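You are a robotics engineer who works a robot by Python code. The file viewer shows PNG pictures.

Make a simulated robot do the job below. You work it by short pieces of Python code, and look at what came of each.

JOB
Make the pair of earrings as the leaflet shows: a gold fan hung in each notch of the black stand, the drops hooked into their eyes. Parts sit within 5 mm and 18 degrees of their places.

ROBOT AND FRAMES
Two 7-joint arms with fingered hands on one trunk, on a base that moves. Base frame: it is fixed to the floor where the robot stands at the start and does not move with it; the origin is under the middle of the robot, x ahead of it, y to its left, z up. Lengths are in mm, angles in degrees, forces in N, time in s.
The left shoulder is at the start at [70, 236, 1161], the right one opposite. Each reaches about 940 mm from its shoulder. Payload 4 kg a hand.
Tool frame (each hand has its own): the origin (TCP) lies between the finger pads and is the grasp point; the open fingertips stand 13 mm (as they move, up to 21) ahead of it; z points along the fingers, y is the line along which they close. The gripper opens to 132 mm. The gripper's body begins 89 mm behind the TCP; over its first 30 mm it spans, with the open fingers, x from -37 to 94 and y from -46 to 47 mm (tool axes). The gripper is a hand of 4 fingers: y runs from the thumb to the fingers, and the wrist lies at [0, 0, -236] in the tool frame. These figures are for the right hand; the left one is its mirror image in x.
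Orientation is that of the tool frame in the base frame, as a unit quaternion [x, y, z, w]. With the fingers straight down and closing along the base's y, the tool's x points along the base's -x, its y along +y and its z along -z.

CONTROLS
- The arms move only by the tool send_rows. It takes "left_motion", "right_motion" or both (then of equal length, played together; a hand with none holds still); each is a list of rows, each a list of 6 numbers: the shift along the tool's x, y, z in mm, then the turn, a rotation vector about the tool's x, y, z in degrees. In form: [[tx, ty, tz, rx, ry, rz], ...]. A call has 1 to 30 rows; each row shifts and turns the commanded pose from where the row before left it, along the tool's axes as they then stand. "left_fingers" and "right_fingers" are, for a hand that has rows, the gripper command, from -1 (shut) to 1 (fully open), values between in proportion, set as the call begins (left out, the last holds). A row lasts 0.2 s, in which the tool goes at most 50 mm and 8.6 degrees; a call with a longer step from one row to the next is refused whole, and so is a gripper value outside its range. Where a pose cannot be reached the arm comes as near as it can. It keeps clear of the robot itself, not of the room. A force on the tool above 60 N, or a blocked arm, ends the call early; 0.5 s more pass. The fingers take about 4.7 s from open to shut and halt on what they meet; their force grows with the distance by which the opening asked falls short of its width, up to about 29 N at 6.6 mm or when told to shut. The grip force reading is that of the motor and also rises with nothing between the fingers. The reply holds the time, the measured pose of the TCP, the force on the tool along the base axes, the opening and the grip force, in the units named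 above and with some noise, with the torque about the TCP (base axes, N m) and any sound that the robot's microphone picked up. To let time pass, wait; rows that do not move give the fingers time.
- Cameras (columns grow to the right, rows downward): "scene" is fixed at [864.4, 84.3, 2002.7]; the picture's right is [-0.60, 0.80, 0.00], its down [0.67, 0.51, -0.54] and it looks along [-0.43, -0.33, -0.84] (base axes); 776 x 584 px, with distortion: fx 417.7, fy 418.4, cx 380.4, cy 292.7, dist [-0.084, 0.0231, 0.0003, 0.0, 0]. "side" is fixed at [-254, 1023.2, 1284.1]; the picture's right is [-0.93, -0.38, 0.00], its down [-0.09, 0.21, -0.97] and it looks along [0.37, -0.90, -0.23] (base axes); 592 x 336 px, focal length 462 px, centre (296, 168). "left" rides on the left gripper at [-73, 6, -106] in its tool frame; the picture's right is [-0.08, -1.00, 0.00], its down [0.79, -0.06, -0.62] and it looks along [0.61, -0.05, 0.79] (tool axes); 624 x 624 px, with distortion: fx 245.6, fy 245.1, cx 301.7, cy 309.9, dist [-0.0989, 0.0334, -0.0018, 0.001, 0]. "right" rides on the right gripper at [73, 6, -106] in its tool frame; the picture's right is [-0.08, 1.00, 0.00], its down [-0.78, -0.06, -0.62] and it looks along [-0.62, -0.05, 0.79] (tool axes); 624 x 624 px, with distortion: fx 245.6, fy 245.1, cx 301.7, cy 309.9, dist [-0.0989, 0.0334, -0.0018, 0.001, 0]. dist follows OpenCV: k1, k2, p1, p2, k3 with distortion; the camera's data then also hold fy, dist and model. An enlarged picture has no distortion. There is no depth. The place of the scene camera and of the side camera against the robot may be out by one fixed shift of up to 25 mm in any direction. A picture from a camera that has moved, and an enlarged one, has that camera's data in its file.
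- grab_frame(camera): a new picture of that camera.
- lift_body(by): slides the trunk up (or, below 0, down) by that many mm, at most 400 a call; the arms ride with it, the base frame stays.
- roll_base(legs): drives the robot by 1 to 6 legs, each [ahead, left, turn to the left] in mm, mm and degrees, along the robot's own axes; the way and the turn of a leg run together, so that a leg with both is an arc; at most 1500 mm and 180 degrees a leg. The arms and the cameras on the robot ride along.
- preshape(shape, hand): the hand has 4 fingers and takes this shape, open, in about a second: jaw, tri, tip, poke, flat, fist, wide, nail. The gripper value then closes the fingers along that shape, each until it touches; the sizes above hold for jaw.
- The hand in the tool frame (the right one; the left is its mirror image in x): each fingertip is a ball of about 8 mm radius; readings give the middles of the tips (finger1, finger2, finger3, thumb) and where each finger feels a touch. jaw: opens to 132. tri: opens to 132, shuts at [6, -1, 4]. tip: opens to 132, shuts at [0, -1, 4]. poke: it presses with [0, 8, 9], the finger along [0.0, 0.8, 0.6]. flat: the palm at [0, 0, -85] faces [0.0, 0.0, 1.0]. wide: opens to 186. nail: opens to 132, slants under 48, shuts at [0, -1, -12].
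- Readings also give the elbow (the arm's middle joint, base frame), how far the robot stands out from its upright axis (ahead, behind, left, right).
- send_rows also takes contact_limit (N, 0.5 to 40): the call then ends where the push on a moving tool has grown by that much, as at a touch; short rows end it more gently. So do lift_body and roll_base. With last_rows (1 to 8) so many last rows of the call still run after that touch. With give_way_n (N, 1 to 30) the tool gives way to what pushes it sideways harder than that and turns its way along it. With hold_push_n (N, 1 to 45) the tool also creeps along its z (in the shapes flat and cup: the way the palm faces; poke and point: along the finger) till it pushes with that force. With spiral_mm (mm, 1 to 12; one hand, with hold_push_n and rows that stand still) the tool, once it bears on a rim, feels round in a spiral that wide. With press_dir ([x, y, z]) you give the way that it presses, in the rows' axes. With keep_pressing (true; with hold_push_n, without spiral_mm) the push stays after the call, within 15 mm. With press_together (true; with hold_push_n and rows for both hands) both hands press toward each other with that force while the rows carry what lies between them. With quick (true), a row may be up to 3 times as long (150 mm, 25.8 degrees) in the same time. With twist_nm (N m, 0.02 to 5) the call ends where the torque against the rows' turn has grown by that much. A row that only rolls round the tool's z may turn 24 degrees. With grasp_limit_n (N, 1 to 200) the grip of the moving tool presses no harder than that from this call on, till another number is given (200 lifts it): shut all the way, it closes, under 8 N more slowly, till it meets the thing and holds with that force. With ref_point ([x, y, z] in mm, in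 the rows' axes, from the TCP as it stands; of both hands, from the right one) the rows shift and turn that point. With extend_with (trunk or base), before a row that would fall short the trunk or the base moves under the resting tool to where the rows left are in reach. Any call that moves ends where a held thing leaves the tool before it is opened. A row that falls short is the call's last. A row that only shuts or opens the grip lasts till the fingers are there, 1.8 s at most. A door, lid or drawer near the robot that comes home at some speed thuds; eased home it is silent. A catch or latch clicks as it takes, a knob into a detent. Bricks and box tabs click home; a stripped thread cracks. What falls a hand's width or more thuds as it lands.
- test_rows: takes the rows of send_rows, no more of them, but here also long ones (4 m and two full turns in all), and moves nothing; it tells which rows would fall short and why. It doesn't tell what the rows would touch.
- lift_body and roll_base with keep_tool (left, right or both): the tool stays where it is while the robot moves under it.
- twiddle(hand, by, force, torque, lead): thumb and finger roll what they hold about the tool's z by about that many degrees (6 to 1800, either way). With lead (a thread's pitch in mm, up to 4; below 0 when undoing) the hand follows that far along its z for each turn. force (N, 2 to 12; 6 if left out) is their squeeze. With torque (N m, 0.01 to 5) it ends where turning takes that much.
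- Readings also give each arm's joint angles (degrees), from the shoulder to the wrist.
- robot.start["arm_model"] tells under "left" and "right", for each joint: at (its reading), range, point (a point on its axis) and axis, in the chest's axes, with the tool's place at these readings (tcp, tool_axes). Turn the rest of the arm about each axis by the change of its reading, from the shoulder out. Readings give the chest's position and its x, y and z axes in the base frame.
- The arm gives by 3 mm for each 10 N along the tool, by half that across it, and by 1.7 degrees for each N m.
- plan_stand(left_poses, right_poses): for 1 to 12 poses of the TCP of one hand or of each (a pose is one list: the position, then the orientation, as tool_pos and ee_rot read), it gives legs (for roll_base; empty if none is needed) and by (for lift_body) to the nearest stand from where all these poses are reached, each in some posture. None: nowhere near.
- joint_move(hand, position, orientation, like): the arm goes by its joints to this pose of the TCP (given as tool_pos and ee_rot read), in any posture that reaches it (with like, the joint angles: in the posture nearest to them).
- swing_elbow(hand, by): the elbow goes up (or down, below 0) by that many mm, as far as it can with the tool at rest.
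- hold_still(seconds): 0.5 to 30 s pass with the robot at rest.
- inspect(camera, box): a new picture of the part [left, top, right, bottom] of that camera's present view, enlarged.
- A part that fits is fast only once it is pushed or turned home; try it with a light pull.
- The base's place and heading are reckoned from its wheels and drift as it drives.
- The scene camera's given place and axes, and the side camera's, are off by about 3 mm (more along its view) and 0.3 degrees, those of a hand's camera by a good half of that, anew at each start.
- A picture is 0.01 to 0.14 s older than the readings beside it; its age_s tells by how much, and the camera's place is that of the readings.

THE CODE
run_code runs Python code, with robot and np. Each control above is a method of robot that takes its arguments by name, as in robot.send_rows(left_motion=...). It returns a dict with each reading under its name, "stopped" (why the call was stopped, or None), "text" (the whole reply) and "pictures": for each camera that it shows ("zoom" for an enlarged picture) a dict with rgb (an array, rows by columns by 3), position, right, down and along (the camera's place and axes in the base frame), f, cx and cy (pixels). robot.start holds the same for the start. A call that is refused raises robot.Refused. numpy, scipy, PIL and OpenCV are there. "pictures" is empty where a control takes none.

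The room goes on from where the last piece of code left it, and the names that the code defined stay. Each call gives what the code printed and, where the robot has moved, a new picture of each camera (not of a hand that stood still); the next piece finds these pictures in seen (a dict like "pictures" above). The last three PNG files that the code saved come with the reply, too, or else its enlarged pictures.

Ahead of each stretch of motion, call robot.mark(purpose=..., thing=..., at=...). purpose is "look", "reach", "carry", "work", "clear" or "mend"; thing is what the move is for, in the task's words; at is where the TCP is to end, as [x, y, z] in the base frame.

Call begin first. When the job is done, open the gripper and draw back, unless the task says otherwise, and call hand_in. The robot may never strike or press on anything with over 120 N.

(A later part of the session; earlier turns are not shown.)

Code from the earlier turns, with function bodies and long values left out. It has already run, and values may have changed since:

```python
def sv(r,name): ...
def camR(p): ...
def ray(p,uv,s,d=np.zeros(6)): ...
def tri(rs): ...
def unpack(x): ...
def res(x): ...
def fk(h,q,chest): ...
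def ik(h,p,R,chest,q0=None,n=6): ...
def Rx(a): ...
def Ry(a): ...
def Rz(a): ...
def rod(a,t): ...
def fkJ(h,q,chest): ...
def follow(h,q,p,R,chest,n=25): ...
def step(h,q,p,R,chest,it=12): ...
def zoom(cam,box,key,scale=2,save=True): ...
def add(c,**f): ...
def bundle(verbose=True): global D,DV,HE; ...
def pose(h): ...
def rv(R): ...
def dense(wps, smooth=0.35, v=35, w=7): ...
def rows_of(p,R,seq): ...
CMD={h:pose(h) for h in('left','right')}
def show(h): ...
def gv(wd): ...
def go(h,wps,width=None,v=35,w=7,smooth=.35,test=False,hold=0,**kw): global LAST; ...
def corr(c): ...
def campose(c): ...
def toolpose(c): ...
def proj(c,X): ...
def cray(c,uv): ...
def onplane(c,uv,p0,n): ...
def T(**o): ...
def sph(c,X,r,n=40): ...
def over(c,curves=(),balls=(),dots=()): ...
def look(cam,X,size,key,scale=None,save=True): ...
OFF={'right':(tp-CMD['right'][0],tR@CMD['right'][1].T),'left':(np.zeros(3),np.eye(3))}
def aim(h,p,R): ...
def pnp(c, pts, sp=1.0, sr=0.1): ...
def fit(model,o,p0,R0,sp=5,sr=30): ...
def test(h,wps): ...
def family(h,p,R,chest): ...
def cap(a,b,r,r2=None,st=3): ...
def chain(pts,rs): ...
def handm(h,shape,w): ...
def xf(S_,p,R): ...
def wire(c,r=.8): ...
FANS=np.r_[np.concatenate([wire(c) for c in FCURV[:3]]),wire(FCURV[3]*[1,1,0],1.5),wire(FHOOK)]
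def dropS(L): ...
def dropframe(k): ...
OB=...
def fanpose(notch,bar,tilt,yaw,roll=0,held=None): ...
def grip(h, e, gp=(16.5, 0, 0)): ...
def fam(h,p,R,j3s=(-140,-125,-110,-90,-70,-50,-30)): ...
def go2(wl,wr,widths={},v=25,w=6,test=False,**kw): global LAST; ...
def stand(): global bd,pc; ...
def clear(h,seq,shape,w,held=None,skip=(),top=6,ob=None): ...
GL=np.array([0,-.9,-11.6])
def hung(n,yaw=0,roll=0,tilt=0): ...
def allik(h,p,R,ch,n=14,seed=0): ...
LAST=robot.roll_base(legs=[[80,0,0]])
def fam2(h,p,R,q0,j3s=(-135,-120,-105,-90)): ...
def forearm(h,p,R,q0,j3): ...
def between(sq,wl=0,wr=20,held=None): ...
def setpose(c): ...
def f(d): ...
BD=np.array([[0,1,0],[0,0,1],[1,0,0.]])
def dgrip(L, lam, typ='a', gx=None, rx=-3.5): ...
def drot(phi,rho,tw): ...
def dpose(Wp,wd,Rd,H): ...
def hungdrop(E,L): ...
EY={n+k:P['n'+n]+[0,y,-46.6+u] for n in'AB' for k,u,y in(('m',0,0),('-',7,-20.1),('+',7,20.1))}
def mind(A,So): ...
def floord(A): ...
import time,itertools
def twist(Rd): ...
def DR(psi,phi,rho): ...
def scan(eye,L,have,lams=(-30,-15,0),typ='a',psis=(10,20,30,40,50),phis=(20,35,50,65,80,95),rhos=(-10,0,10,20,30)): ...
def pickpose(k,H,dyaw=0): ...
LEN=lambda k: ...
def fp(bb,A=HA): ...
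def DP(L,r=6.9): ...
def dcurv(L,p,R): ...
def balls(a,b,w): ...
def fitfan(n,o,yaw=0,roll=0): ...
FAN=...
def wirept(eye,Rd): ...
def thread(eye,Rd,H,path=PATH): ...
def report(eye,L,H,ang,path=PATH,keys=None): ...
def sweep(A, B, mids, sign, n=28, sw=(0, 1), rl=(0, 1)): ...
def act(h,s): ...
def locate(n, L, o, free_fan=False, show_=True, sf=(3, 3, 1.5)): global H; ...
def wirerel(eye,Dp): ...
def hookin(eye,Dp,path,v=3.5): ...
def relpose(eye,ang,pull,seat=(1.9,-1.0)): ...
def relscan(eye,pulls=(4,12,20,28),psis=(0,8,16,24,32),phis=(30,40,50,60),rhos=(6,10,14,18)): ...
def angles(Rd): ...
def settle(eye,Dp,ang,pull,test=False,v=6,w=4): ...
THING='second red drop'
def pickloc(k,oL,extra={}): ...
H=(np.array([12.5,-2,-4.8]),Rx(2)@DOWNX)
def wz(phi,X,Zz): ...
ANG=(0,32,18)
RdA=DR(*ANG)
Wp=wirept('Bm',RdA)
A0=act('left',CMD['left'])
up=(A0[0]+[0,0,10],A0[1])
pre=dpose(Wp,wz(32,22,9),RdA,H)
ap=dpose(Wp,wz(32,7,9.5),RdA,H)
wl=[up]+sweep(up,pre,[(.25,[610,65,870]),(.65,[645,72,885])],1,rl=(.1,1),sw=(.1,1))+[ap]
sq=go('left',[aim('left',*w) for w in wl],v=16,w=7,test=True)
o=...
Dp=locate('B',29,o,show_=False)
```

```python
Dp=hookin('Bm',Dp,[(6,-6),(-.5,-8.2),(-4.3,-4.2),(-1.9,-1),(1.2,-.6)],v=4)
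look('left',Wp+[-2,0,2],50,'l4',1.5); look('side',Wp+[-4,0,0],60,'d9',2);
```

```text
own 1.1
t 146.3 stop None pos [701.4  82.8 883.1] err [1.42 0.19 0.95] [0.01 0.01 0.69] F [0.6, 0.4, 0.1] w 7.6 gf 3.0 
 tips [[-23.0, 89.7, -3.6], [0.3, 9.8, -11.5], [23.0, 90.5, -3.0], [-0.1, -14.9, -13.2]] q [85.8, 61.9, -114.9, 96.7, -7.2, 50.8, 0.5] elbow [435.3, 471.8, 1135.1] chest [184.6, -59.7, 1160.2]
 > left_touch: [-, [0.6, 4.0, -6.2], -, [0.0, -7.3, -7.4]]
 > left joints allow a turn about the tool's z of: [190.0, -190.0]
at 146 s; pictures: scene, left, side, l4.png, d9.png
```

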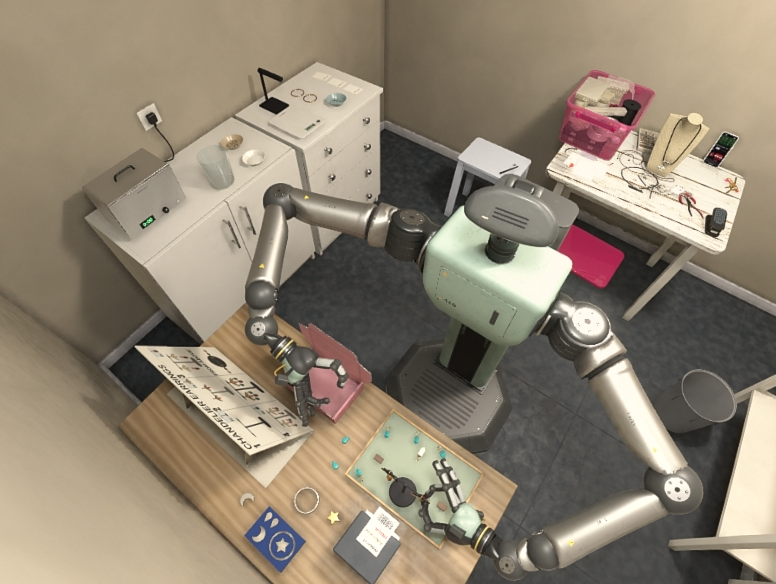

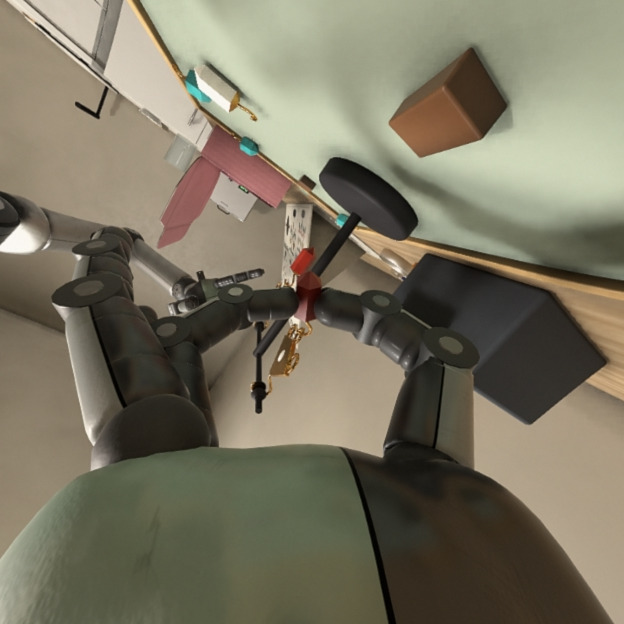

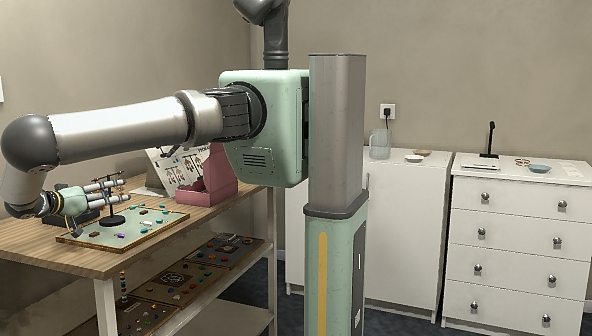

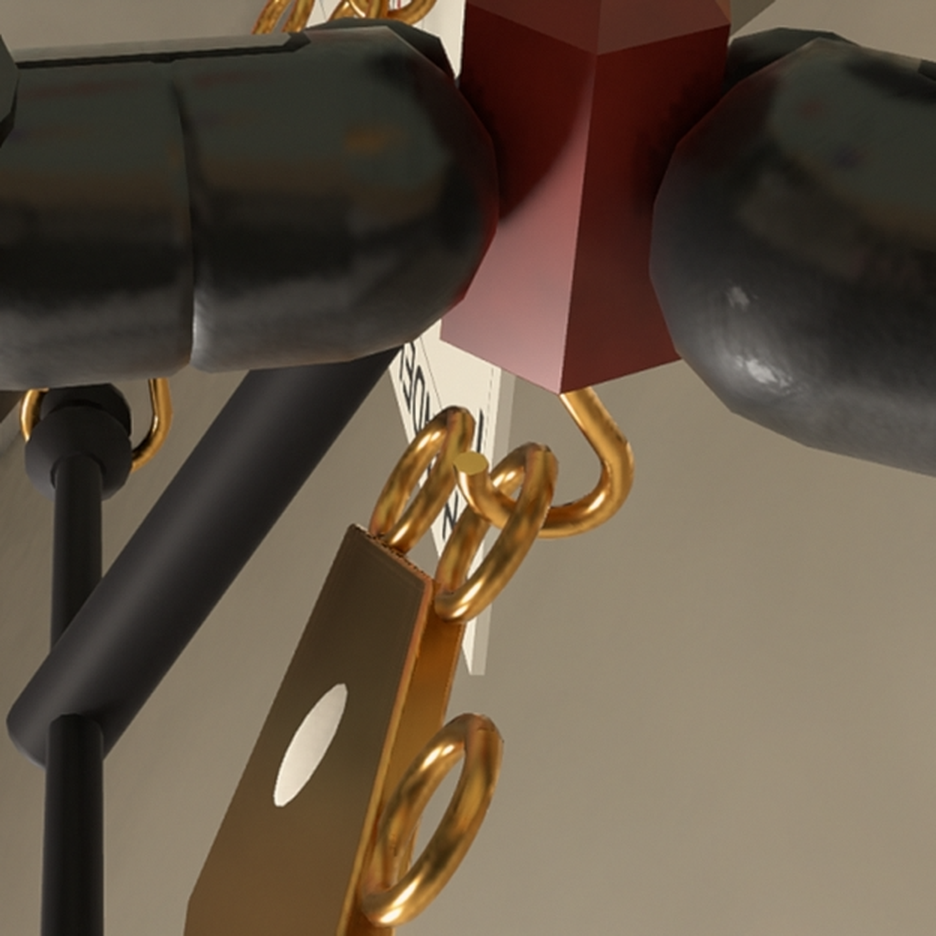

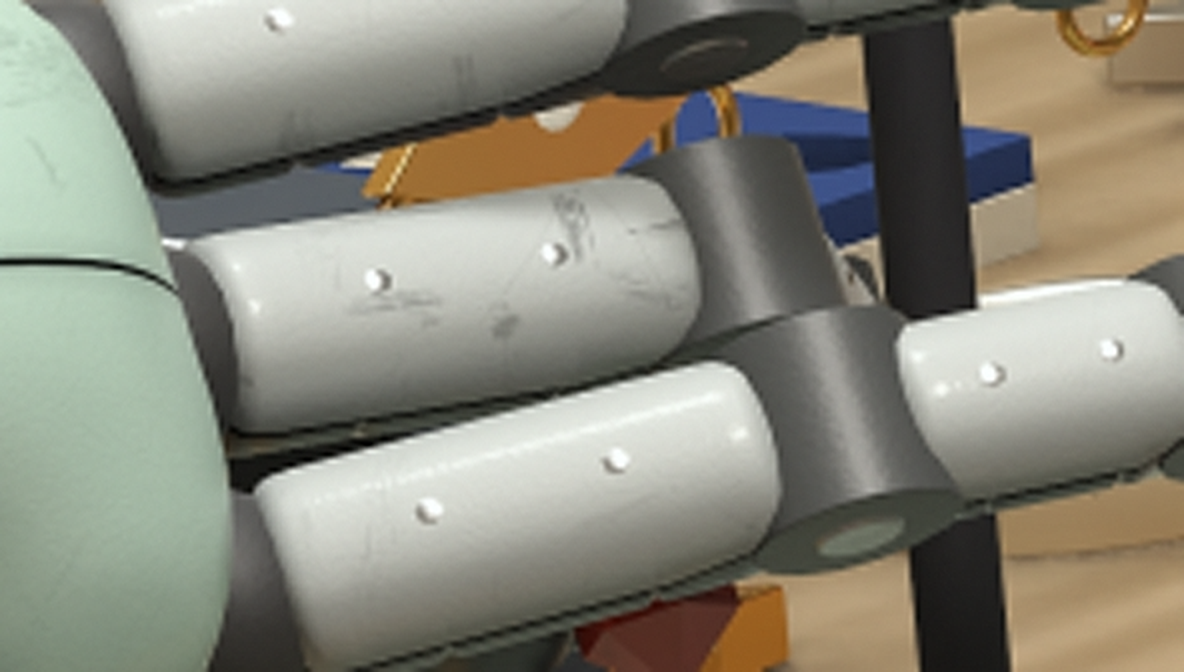

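```python
def upright(eye,Dp,ang,seat=(1.9,0),s0=(1.2,-.6),test=False):
    a0=angles(Dp[1]); ws=[]
    for s in(.33,.67,1):
        Rd=DR(*(a0+(np.array(ang)-a0)*s)); ws.append(dpose(wirept(eye,Rd),np.array(s0)*(1-s)+np.array(seat)*s,Rd,H))
    clear('left',dense([act('left',CMD['left'])]+ws,v=3,w=3),'nail',14,top=7)
    if not test:
        robot.mark(purpose='carry',thing=THING,at=[float(x) for x in ws[-1][0].round()]); go('left',[aim('left',*s) for s in ws],v=8,w=5)
for ang in((0,4,16),(0,4,18)): upright('Bm',Dp,ang,test=True)
```

```text
11 [('cam-floor', 12.3, 10), ('thumb-hungB', 18.7, 1), ('fing-hungB', 20.4, 0), ('splay-P', 32.9, 10), ('thumb-box', 36.7, 10), ('splay-floor', 41.6, 10), ('thumb-rim', 43.2, 0)]
11 [('cam-floor', 17.2, 10), ('thumb-hungB', 18.7, 1), ('fing-hungB', 20.4, 0), ('splay-P', 33.6, 10), ('thumb-box', 37.4, 10), ('splay-floor', 42.2, 10), ('thumb-rim', 43.3, 0)]
at 146 s; pictures: none, as the robot has not moved
```

```python
upright('Bm',Dp,(0,4,16))
robot.mark(purpose='clear',thing=THING,at=[float(x) for x in (CMD['left'][0]+[0,45,0]).round()])
go('left',[],width=21,hold=4,grasp_limit_n=3)
look('left',Wp+[0,0,-5],80,'l4',1.5); look('scene',Wp,70,'s6',1.5);
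```

```text
11 [('cam-floor', 12.3, 10), ('thumb-hungB', 18.7, 1), ('fing-hungB', 20.4, 0), ('splay-P', 32.9, 10), ('thumb-box', 36.7, 10), ('splay-floor', 41.6, 10), ('thumb-rim', 43.2, 0)]
t 148.1 stop None pos [710.9  84.4 878.6] err [0.89 1.25 1.27] [-0.07  0.23  0.36] F [-0.4, 0.5, -0.1] w 7.6 gf 3.0 
 tips [[-23.0, 89.7, -3.6], [0.3, 9.8, -11.5], [23.0, 90.5, -3.0], [-0.1, -14.9, -13.2]] q [86.6, 58.8, -118.7, 92.2, -1.5, 54.8, -24.7] elbow [450.7, 459.4, 1136.9] chest [184.8, -59.8, 1160.2]
 > left_touch: [-, [-1.9, 3.8, -5.7], -, [-1.2, -7.1, -7.6]]
 > left joints allow a turn about the tool's z of: [160.0, -240.0]
t 150.1 stop None pos [710.8  84.4 878.5] err [0.79 1.25 1.17] [0.12 0.37 0.55] F [1.1, -0.5, -0.1] w 20.6 gf 0.1 
 tips [[-21.9, 98.1, -8.7], [-0.2, 17.3, -10.7], [22.5, 103.2, -11.8], [0.2, -20.7, -13.2]] q [86.5, 58.8, -118.7, 92.2, -1.5, 54.8, -24.6] elbow [450.8, 456.6, 1134.8] chest [184.8, -59.8, 1160.2]
 > left_mean force: [0.17, -0.02, -0.03]
 > right_mean force: [0.03, 0.03, 0.09]
 > left joints allow a turn about the tool's z of: [160.0, -240.0]
at 150 s; pictures: scene, left, side, l4.png, s6.png
```

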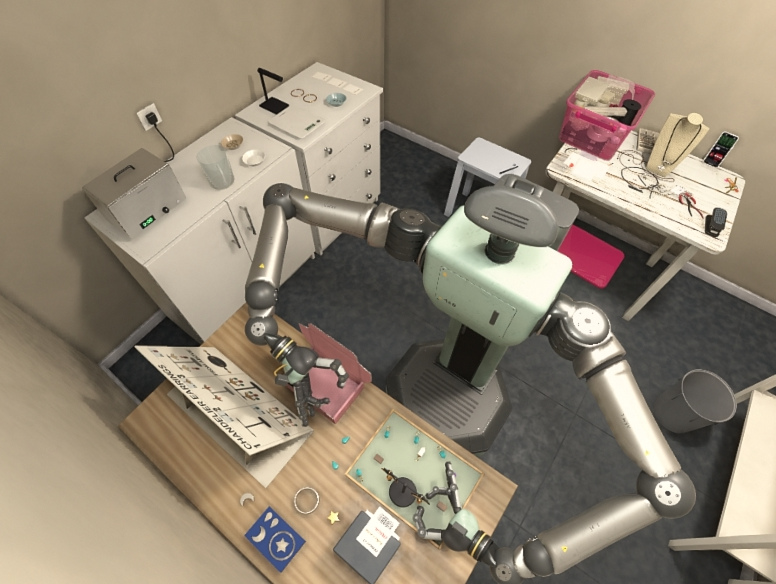

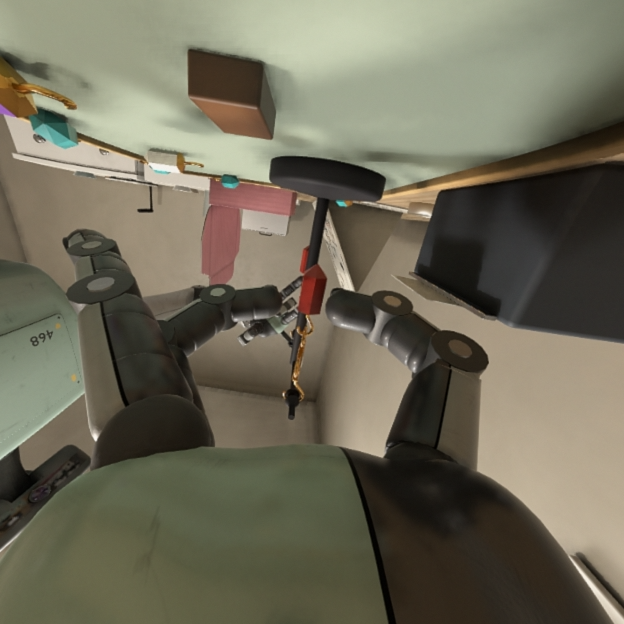

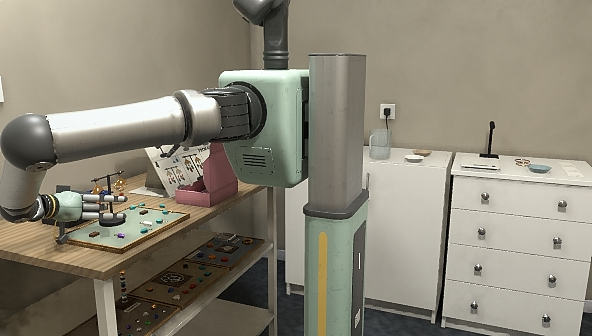

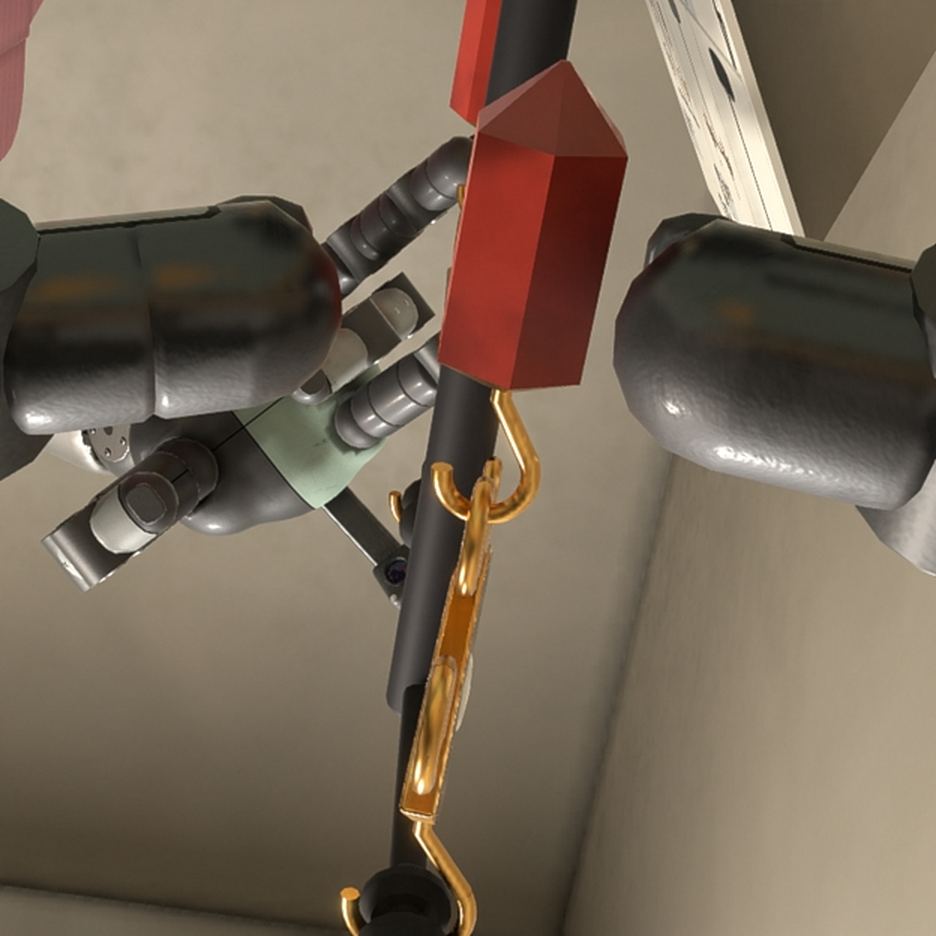

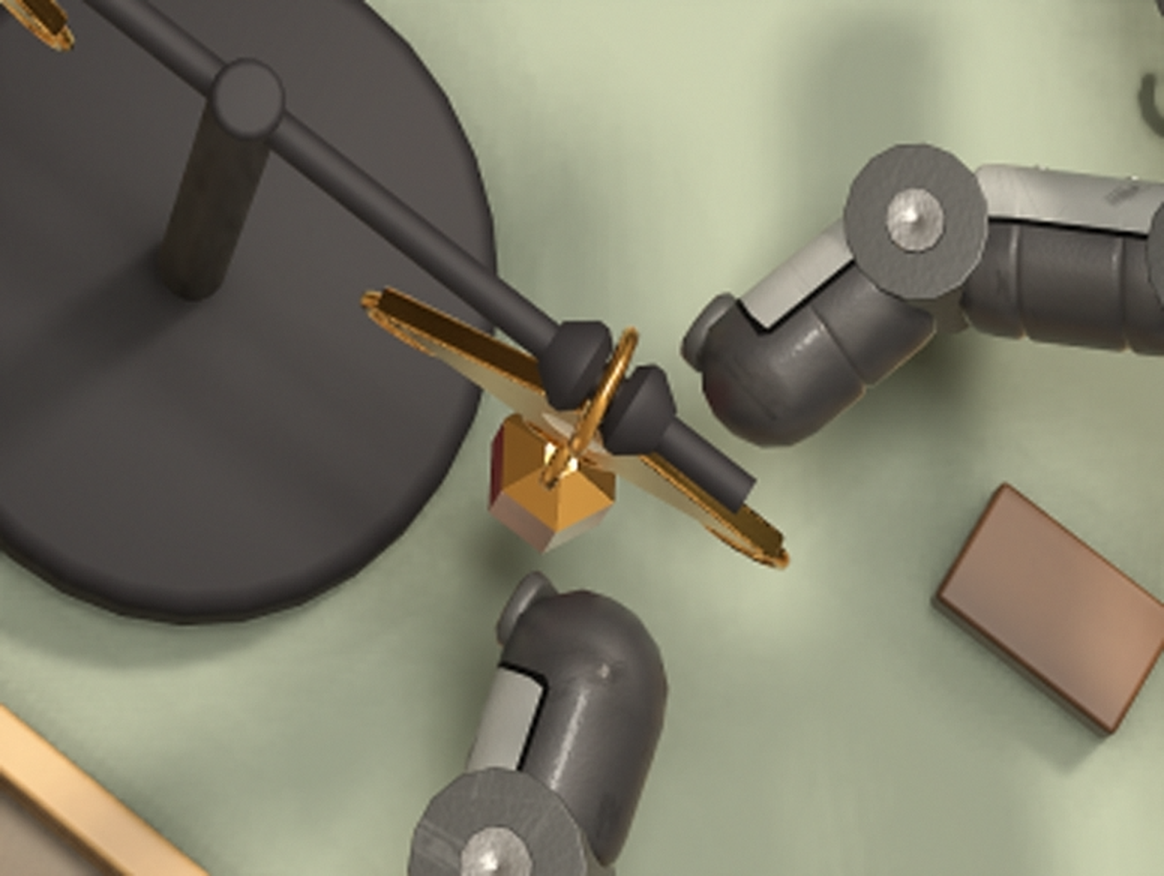

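```python
setpose('l4')
oL=dict(tip=(567,61),end=(441,467),art=(440,359),at=(508,390),alt=(581,384),brt=(477,133),bt=(555,156),blt=(627,156))
p2,R2=fit(DP(29),{'l4':oL},EY['Bm']-[0,0,16.4],BD); print(p2,twist(R2))
time.sleep(1.5)
look('left',Wp+[0,0,-5],80,'l4',1.5); look('scene',[715,37,900],130,'s6',2);
```

```text
fit res mm [-0.  -0.1  0.1  0.1 -0.1  0.   0.1 -0.1 -0.1 -0.1  0.1 -0.1 -0.1  0.1  0.1  0.1]
[714.04  82.55 891.68] (np.float64(2.045358444405091), np.float64(1.9942969827340538))
at 150 s; pictures: l4.png, s6.png
```

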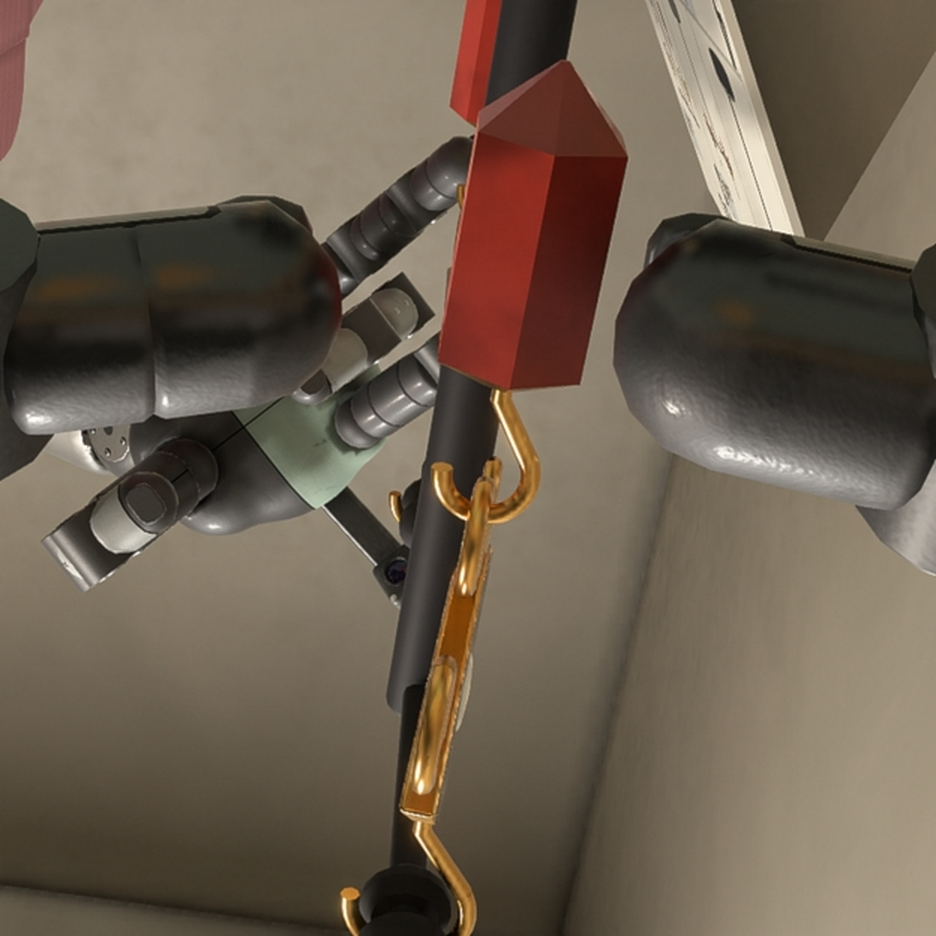

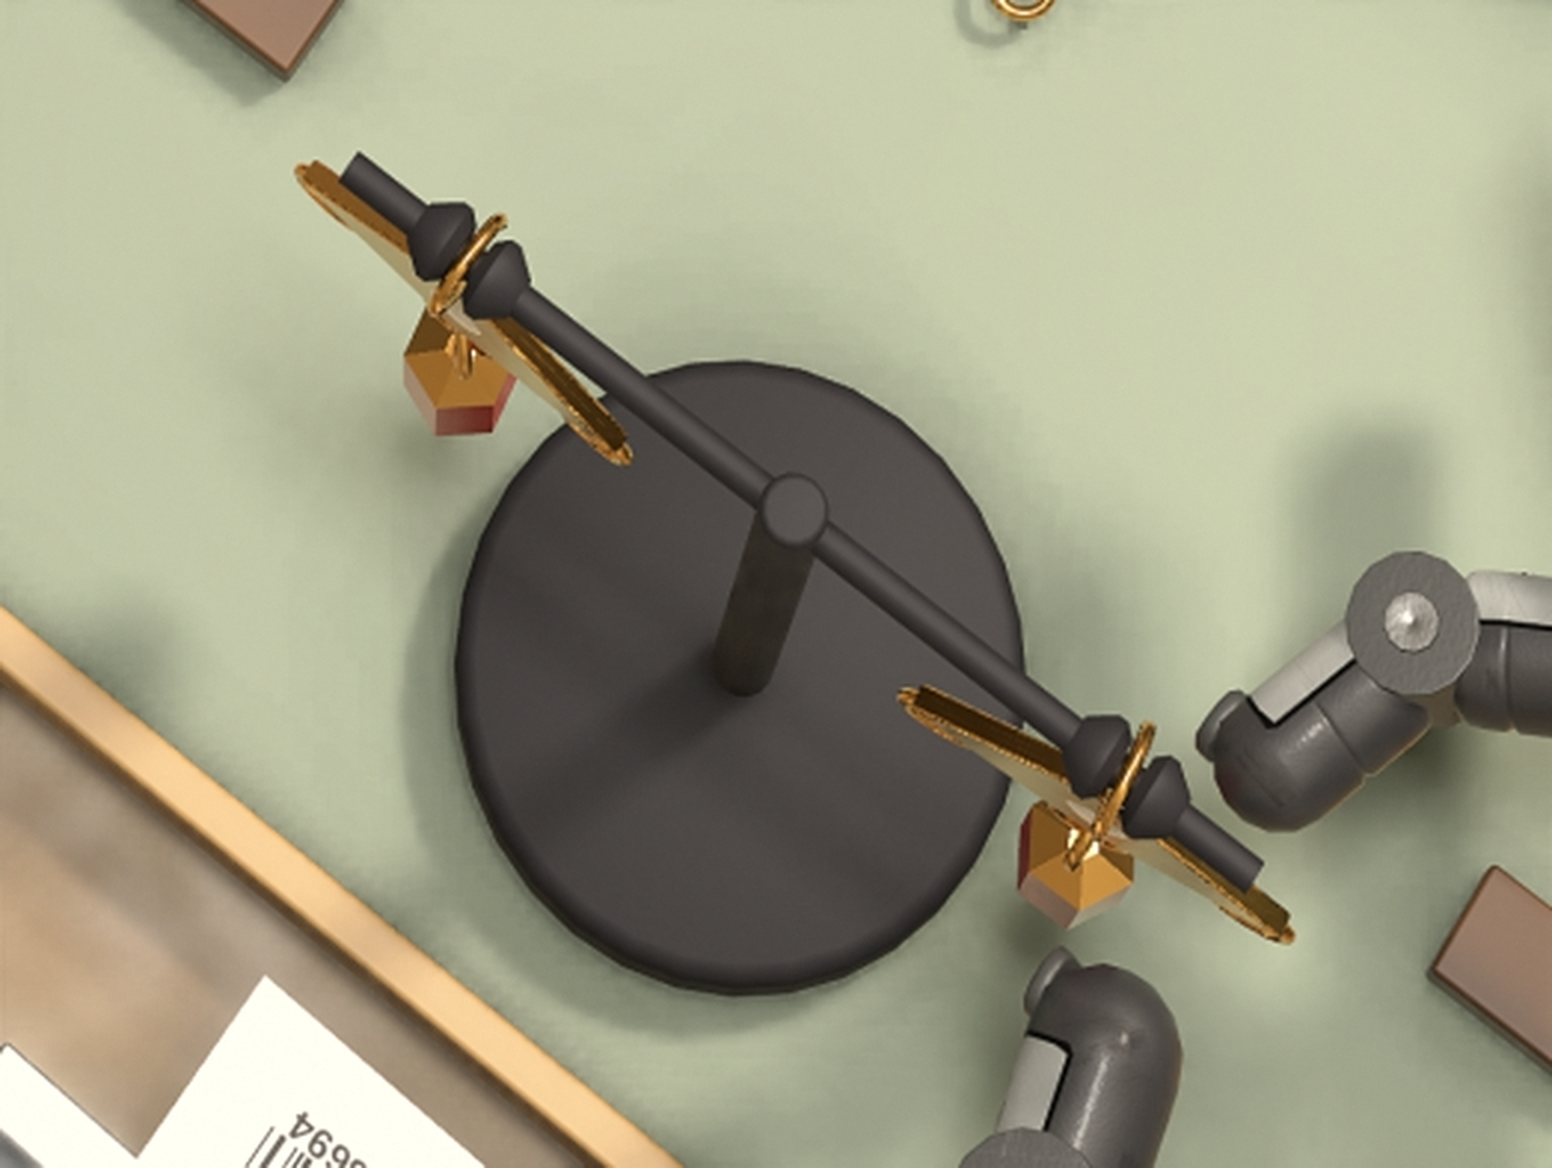

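```python
OB['hungBm']=hungdrop(EY['Bm'],29)
FAN['A']=fitfan('nA',{'s6':dict(e0=(295,169),e2=(632,461))},-4); FAN['B']=fitfan('nB',{'s6':dict(e0=(897,693),e2=(1294,939))},6)
for n in FAN: OB['hung'+n]=xf(FANS,*FAN[n])
H1=dgrip(22,-8,gx=-10,rx=-3); pp=pickpose('T4',H1); pp=(pp[0]+[0,0,1.3],pp[1]); gw=pp[0]+pp[1]@GL; hv=(pp[0]+[0,0,21],pp[1])
OFF['left']=(np.array([-1,-.5,2.3]),np.eye(3)); A0=act('left',CMD['left']); out=(A0[0]+[0,42,10],A0[1])
wl=[out]+sweep(out,(hv[0]+[4,-12,45],hv[1]),[(.2,[705,145,975]),(.45,[715,50,1040]),(.78,[750,-90,990])],-1,rl=(.08,.85),sw=(0.05,.75))+[hv]
sq=go('left',[aim('left',*w) for w in wl],v=26,w=8.4,test=True); clear('left',[act('left',s) for s in dense([CMD['left']]+sq,v=8)],'nail',21,top=10)
clear('left',[pp],'nail',21,skip=('T4',))
```

```text
nA yaw roll tilt [-2.1  0.2  0.6 -0.  -0.2 -0. ] res 0.13999999999999999
nB yaw roll tilt [ 7.1  0.6  0.2 -0.   0.  -0. ] res 0.04000000000000001
swing 80 roll -141
29 every row is in reach
left fingertips at the last pose, as now bent (base frame): [[821.0, -153.0, 844.0], [765.0, -91.0, 845.0], [849.0, -117.0, 853.0], [733.0, -71.0, 845.0]]
72 [('thumb-hungBm', 5.6, 0), ('fing-hungBm', 12.8, 0), ('thumb-T4', 15.5, 71), ('cam-floor', 16.4, 0), ('fing-T4', 17.4, 71), ('thumb-hungB', 19.2, 0), ('palm-bar', 19.9, 71), ('fing-rim', 20.6, 71), ('palm-hungA', 20.8, 71), ('fing-hungB', 21.7, 1)]
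1 [('fing-rim', 0.5, 0), ('thumb-floor', 1.0, 0), ('fing-floor', 2.6, 0), ('splay-floor', 8.4, 0), ('thumb-blkA', 10.9, 0), ('palm-hungA', 13.7, 0)]
at 150 s; pictures: scene, side
```

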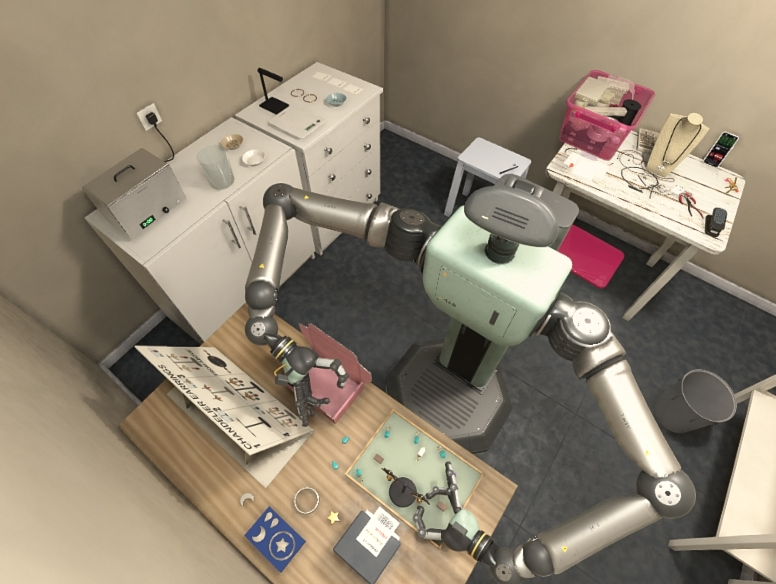

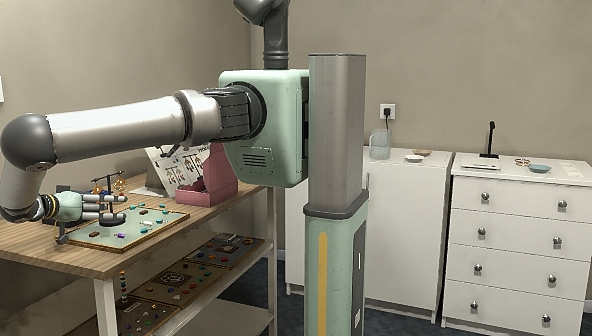

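```python
look('scene',[800,-120,810],240,'s6',1.5)
over('s6',balls=[(pp[0]+pp[1]@[x,y,z],8.5) for x in(-23,23) for y,z in((103,-12),(91,-4))]); print([(pp[0]+pp[1]@[x,91,-4]).round() for x in(-23,23)])
look('side',[850,-130,815],120,'d9',2);
```

```text
[array([ 812., -151.,  819.]), array([ 837., -112.,  825.])]
at 150 s; pictures: s6.png, d9.png
```

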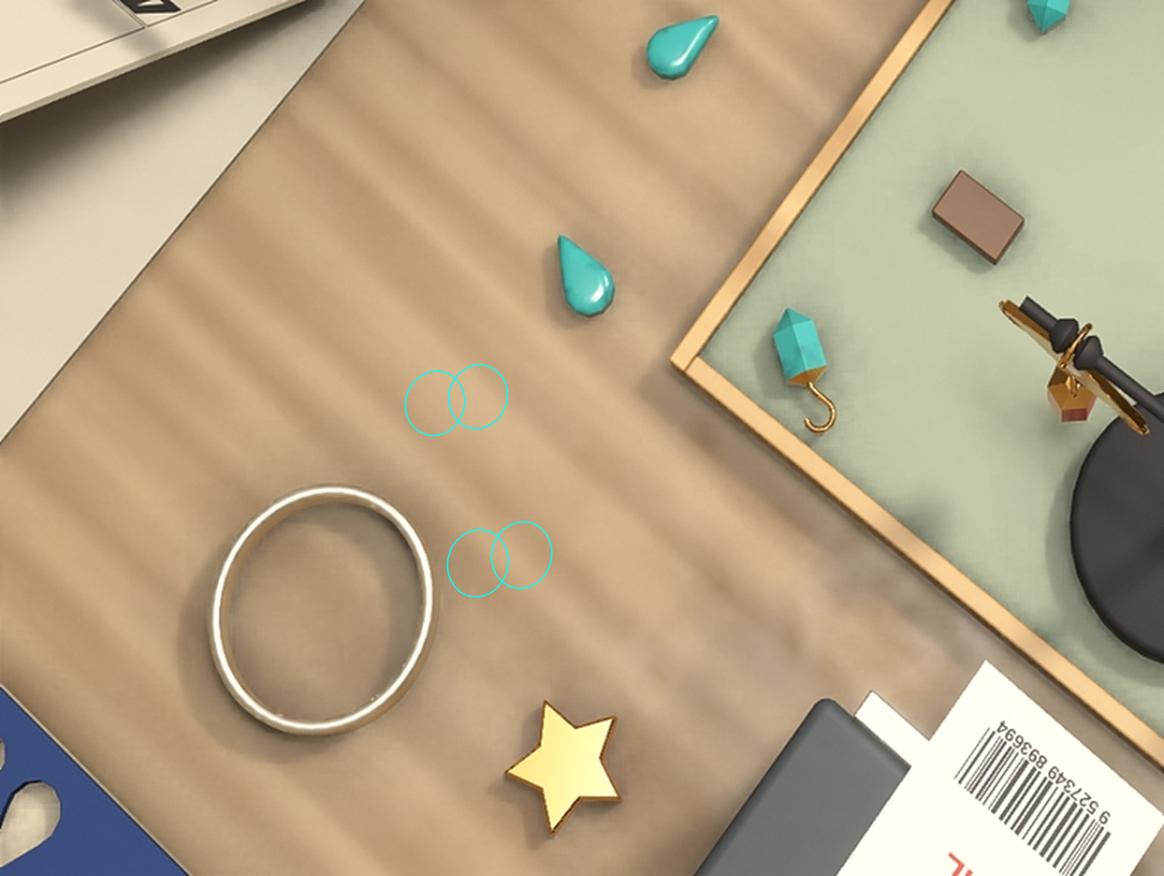

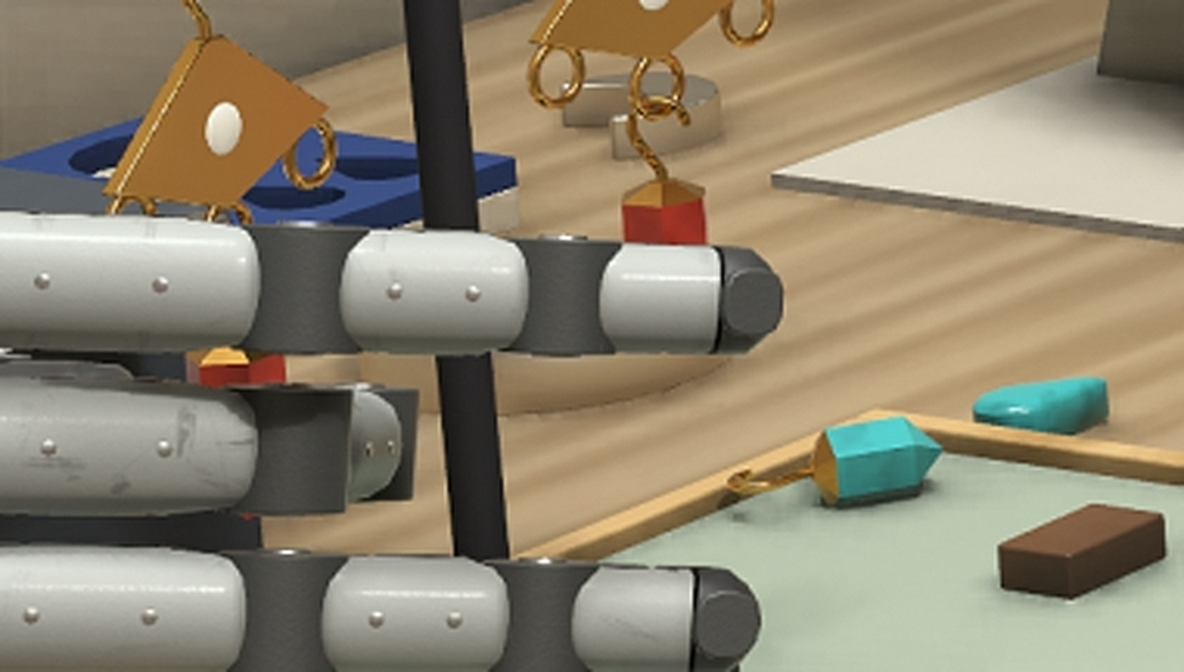

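```python
THING='first teal drop'; robot.mark(purpose='reach',thing=THING,at=[float(v) for v in pp[0].round()])
go('left',[aim('left',*w) for w in wl],v=26,w=8.4)
look('left',gw+[0,0,6],90,'l4',2); look('side',gw+[0,0,8],70,'d9',2);
```

```text
t 156.5 stop None pos [751.2 -82.9 834.6] err [ 1.91 -1.2   2.65] [-0.22  0.09  0.55] F [0.1, 0.1, -0.2] w 20.6 gf 0.0 
 tips [[-21.9, 98.1, -8.7], [-0.2, 17.3, -10.7], [22.5, 103.2, -11.8], [0.2, -20.7, -13.2]] q [107.7, -4.1, -120.8, 78.9, -65.9, 15.9, 140.9] elbow [581.1, 125.7, 1251.9] chest [183.9, -62.1, 1162.3]
 > left joints allow a turn about the tool's z of: [330.0, -40.0]
at 156 s; pictures: scene, left, side, l4.png, d9.png
```

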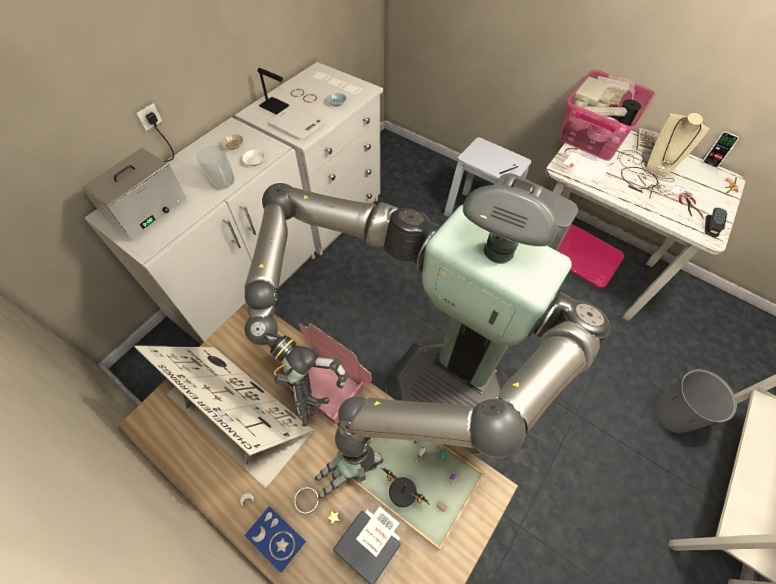

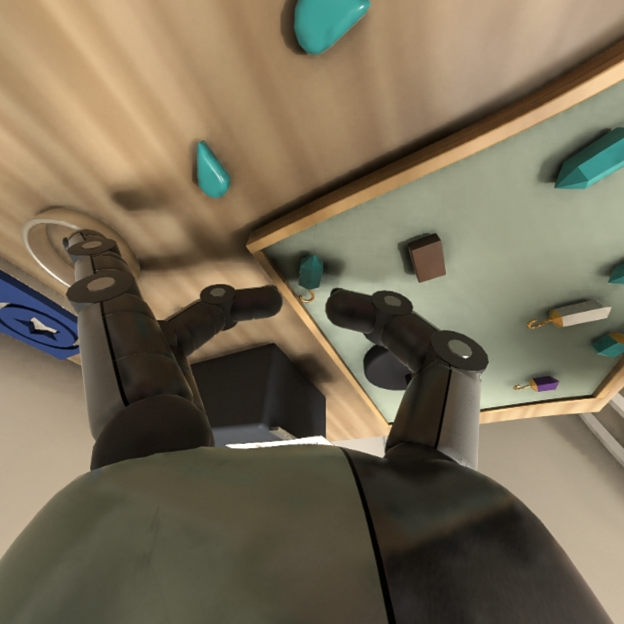

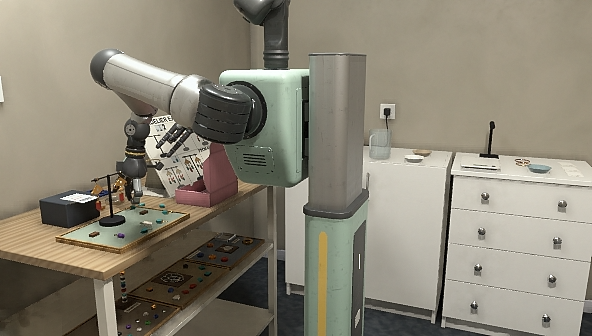

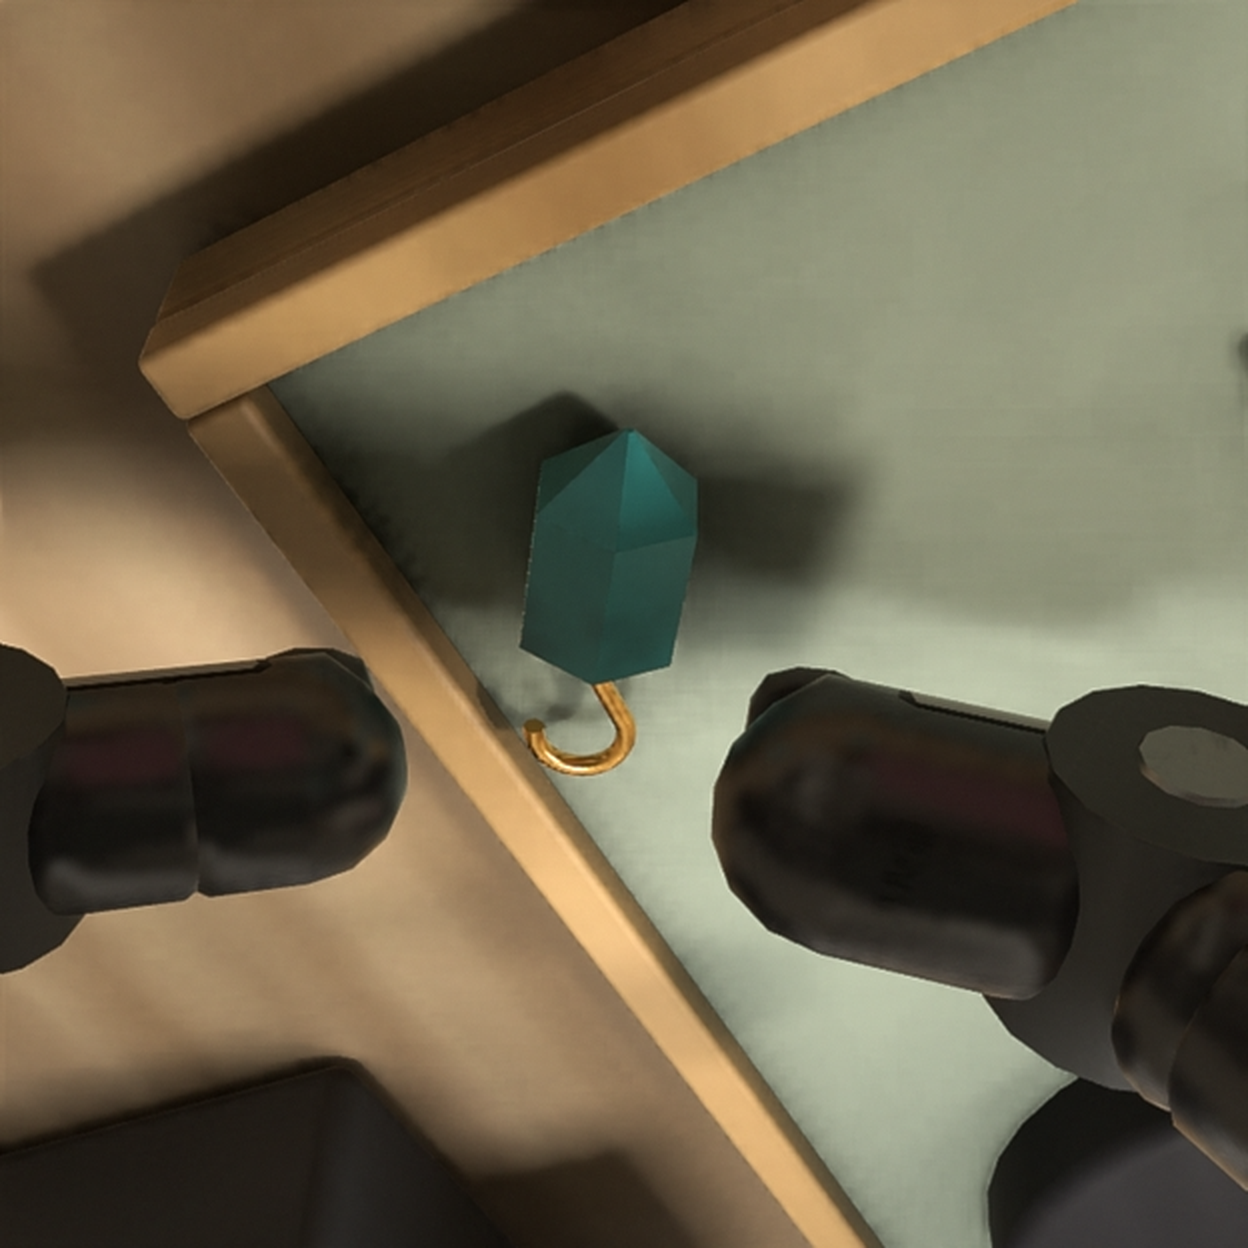

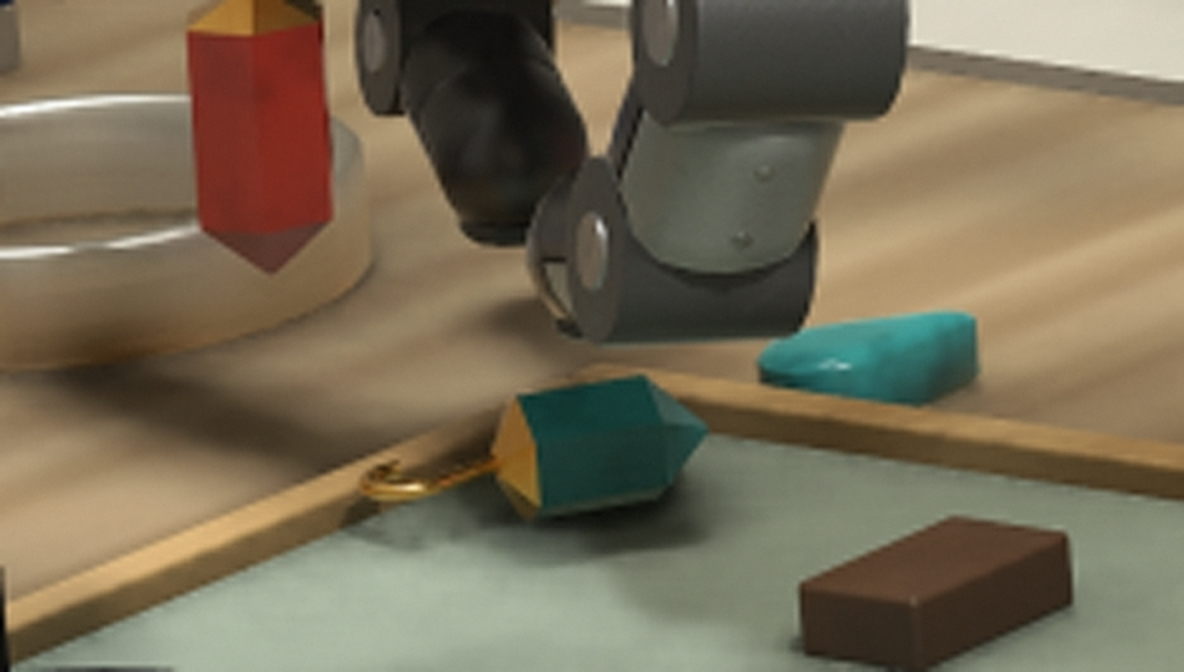

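```python
pickloc('T4',dict(tip=(631,430),end=(534,726),bt=(614,551),blt=(696,533),at=(595,684),art=(520,646),alt=(671,665),brb=(541,463),blb=(698,481)))
H1=dgrip(22,-8,gx=-11.3,rx=-3); pp=pickpose('T4',H1); pp=(pp[0]+[0,0,1.2],pp[1]); gw=pp[0]+pp[1]@GL
go('left',[aim('left',pp[0]+[0,0,12],pp[1]),aim('left',*pp)],v=6)
look('left',gw,70,'l4',1.5); look('side',gw+[0,0,3],70,'d9',2);
```

```text
pnp [-1.41 -0.77 -0.31  0.   -0.08  0.37] res mm 0.40093052043653304
tool [749.52 -83.53 835.35] off [ 0.23 -1.84  3.39] [-0.08 -0.04  0.8 ]
fit res mm [-0.1  0.   0.   0.2  0.1  0.1  0.1  0.1 -0.1 -0.   0.1 -0.  -0.1 -0.1  0.1 -0.2 -0.1 -0.1]
[ 0.12 -0.19  0.03] [ 0.12  0.46 -1.2 ]
t 157.8 stop None pos [748.3 -83.2 811.4] err [ 0.93 -1.74  1.64] [-0.03  0.2   0.35] F [-0.3, -1.1, 2.6] w 21.1 gf 0.0 
 tips [[-21.9, 98.1, -8.7], [-0.2, 17.3, -10.7], [22.5, 103.2, -11.8], [0.2, -20.7, -13.2]] q [105.4, -4.4, -121.8, 78.2, -64.7, 14.1, 139.9] elbow [582.5, 122.4, 1234.8] chest [183.8, -62.1, 1162.4]
 > left_touch: [-, [0.0, 19.7, -4.6], -, -]
 > left joints allow a turn about the tool's z of: [330.0, -40.0]
at 158 s; pictures: scene, left, side, l4.png, d9.png
```

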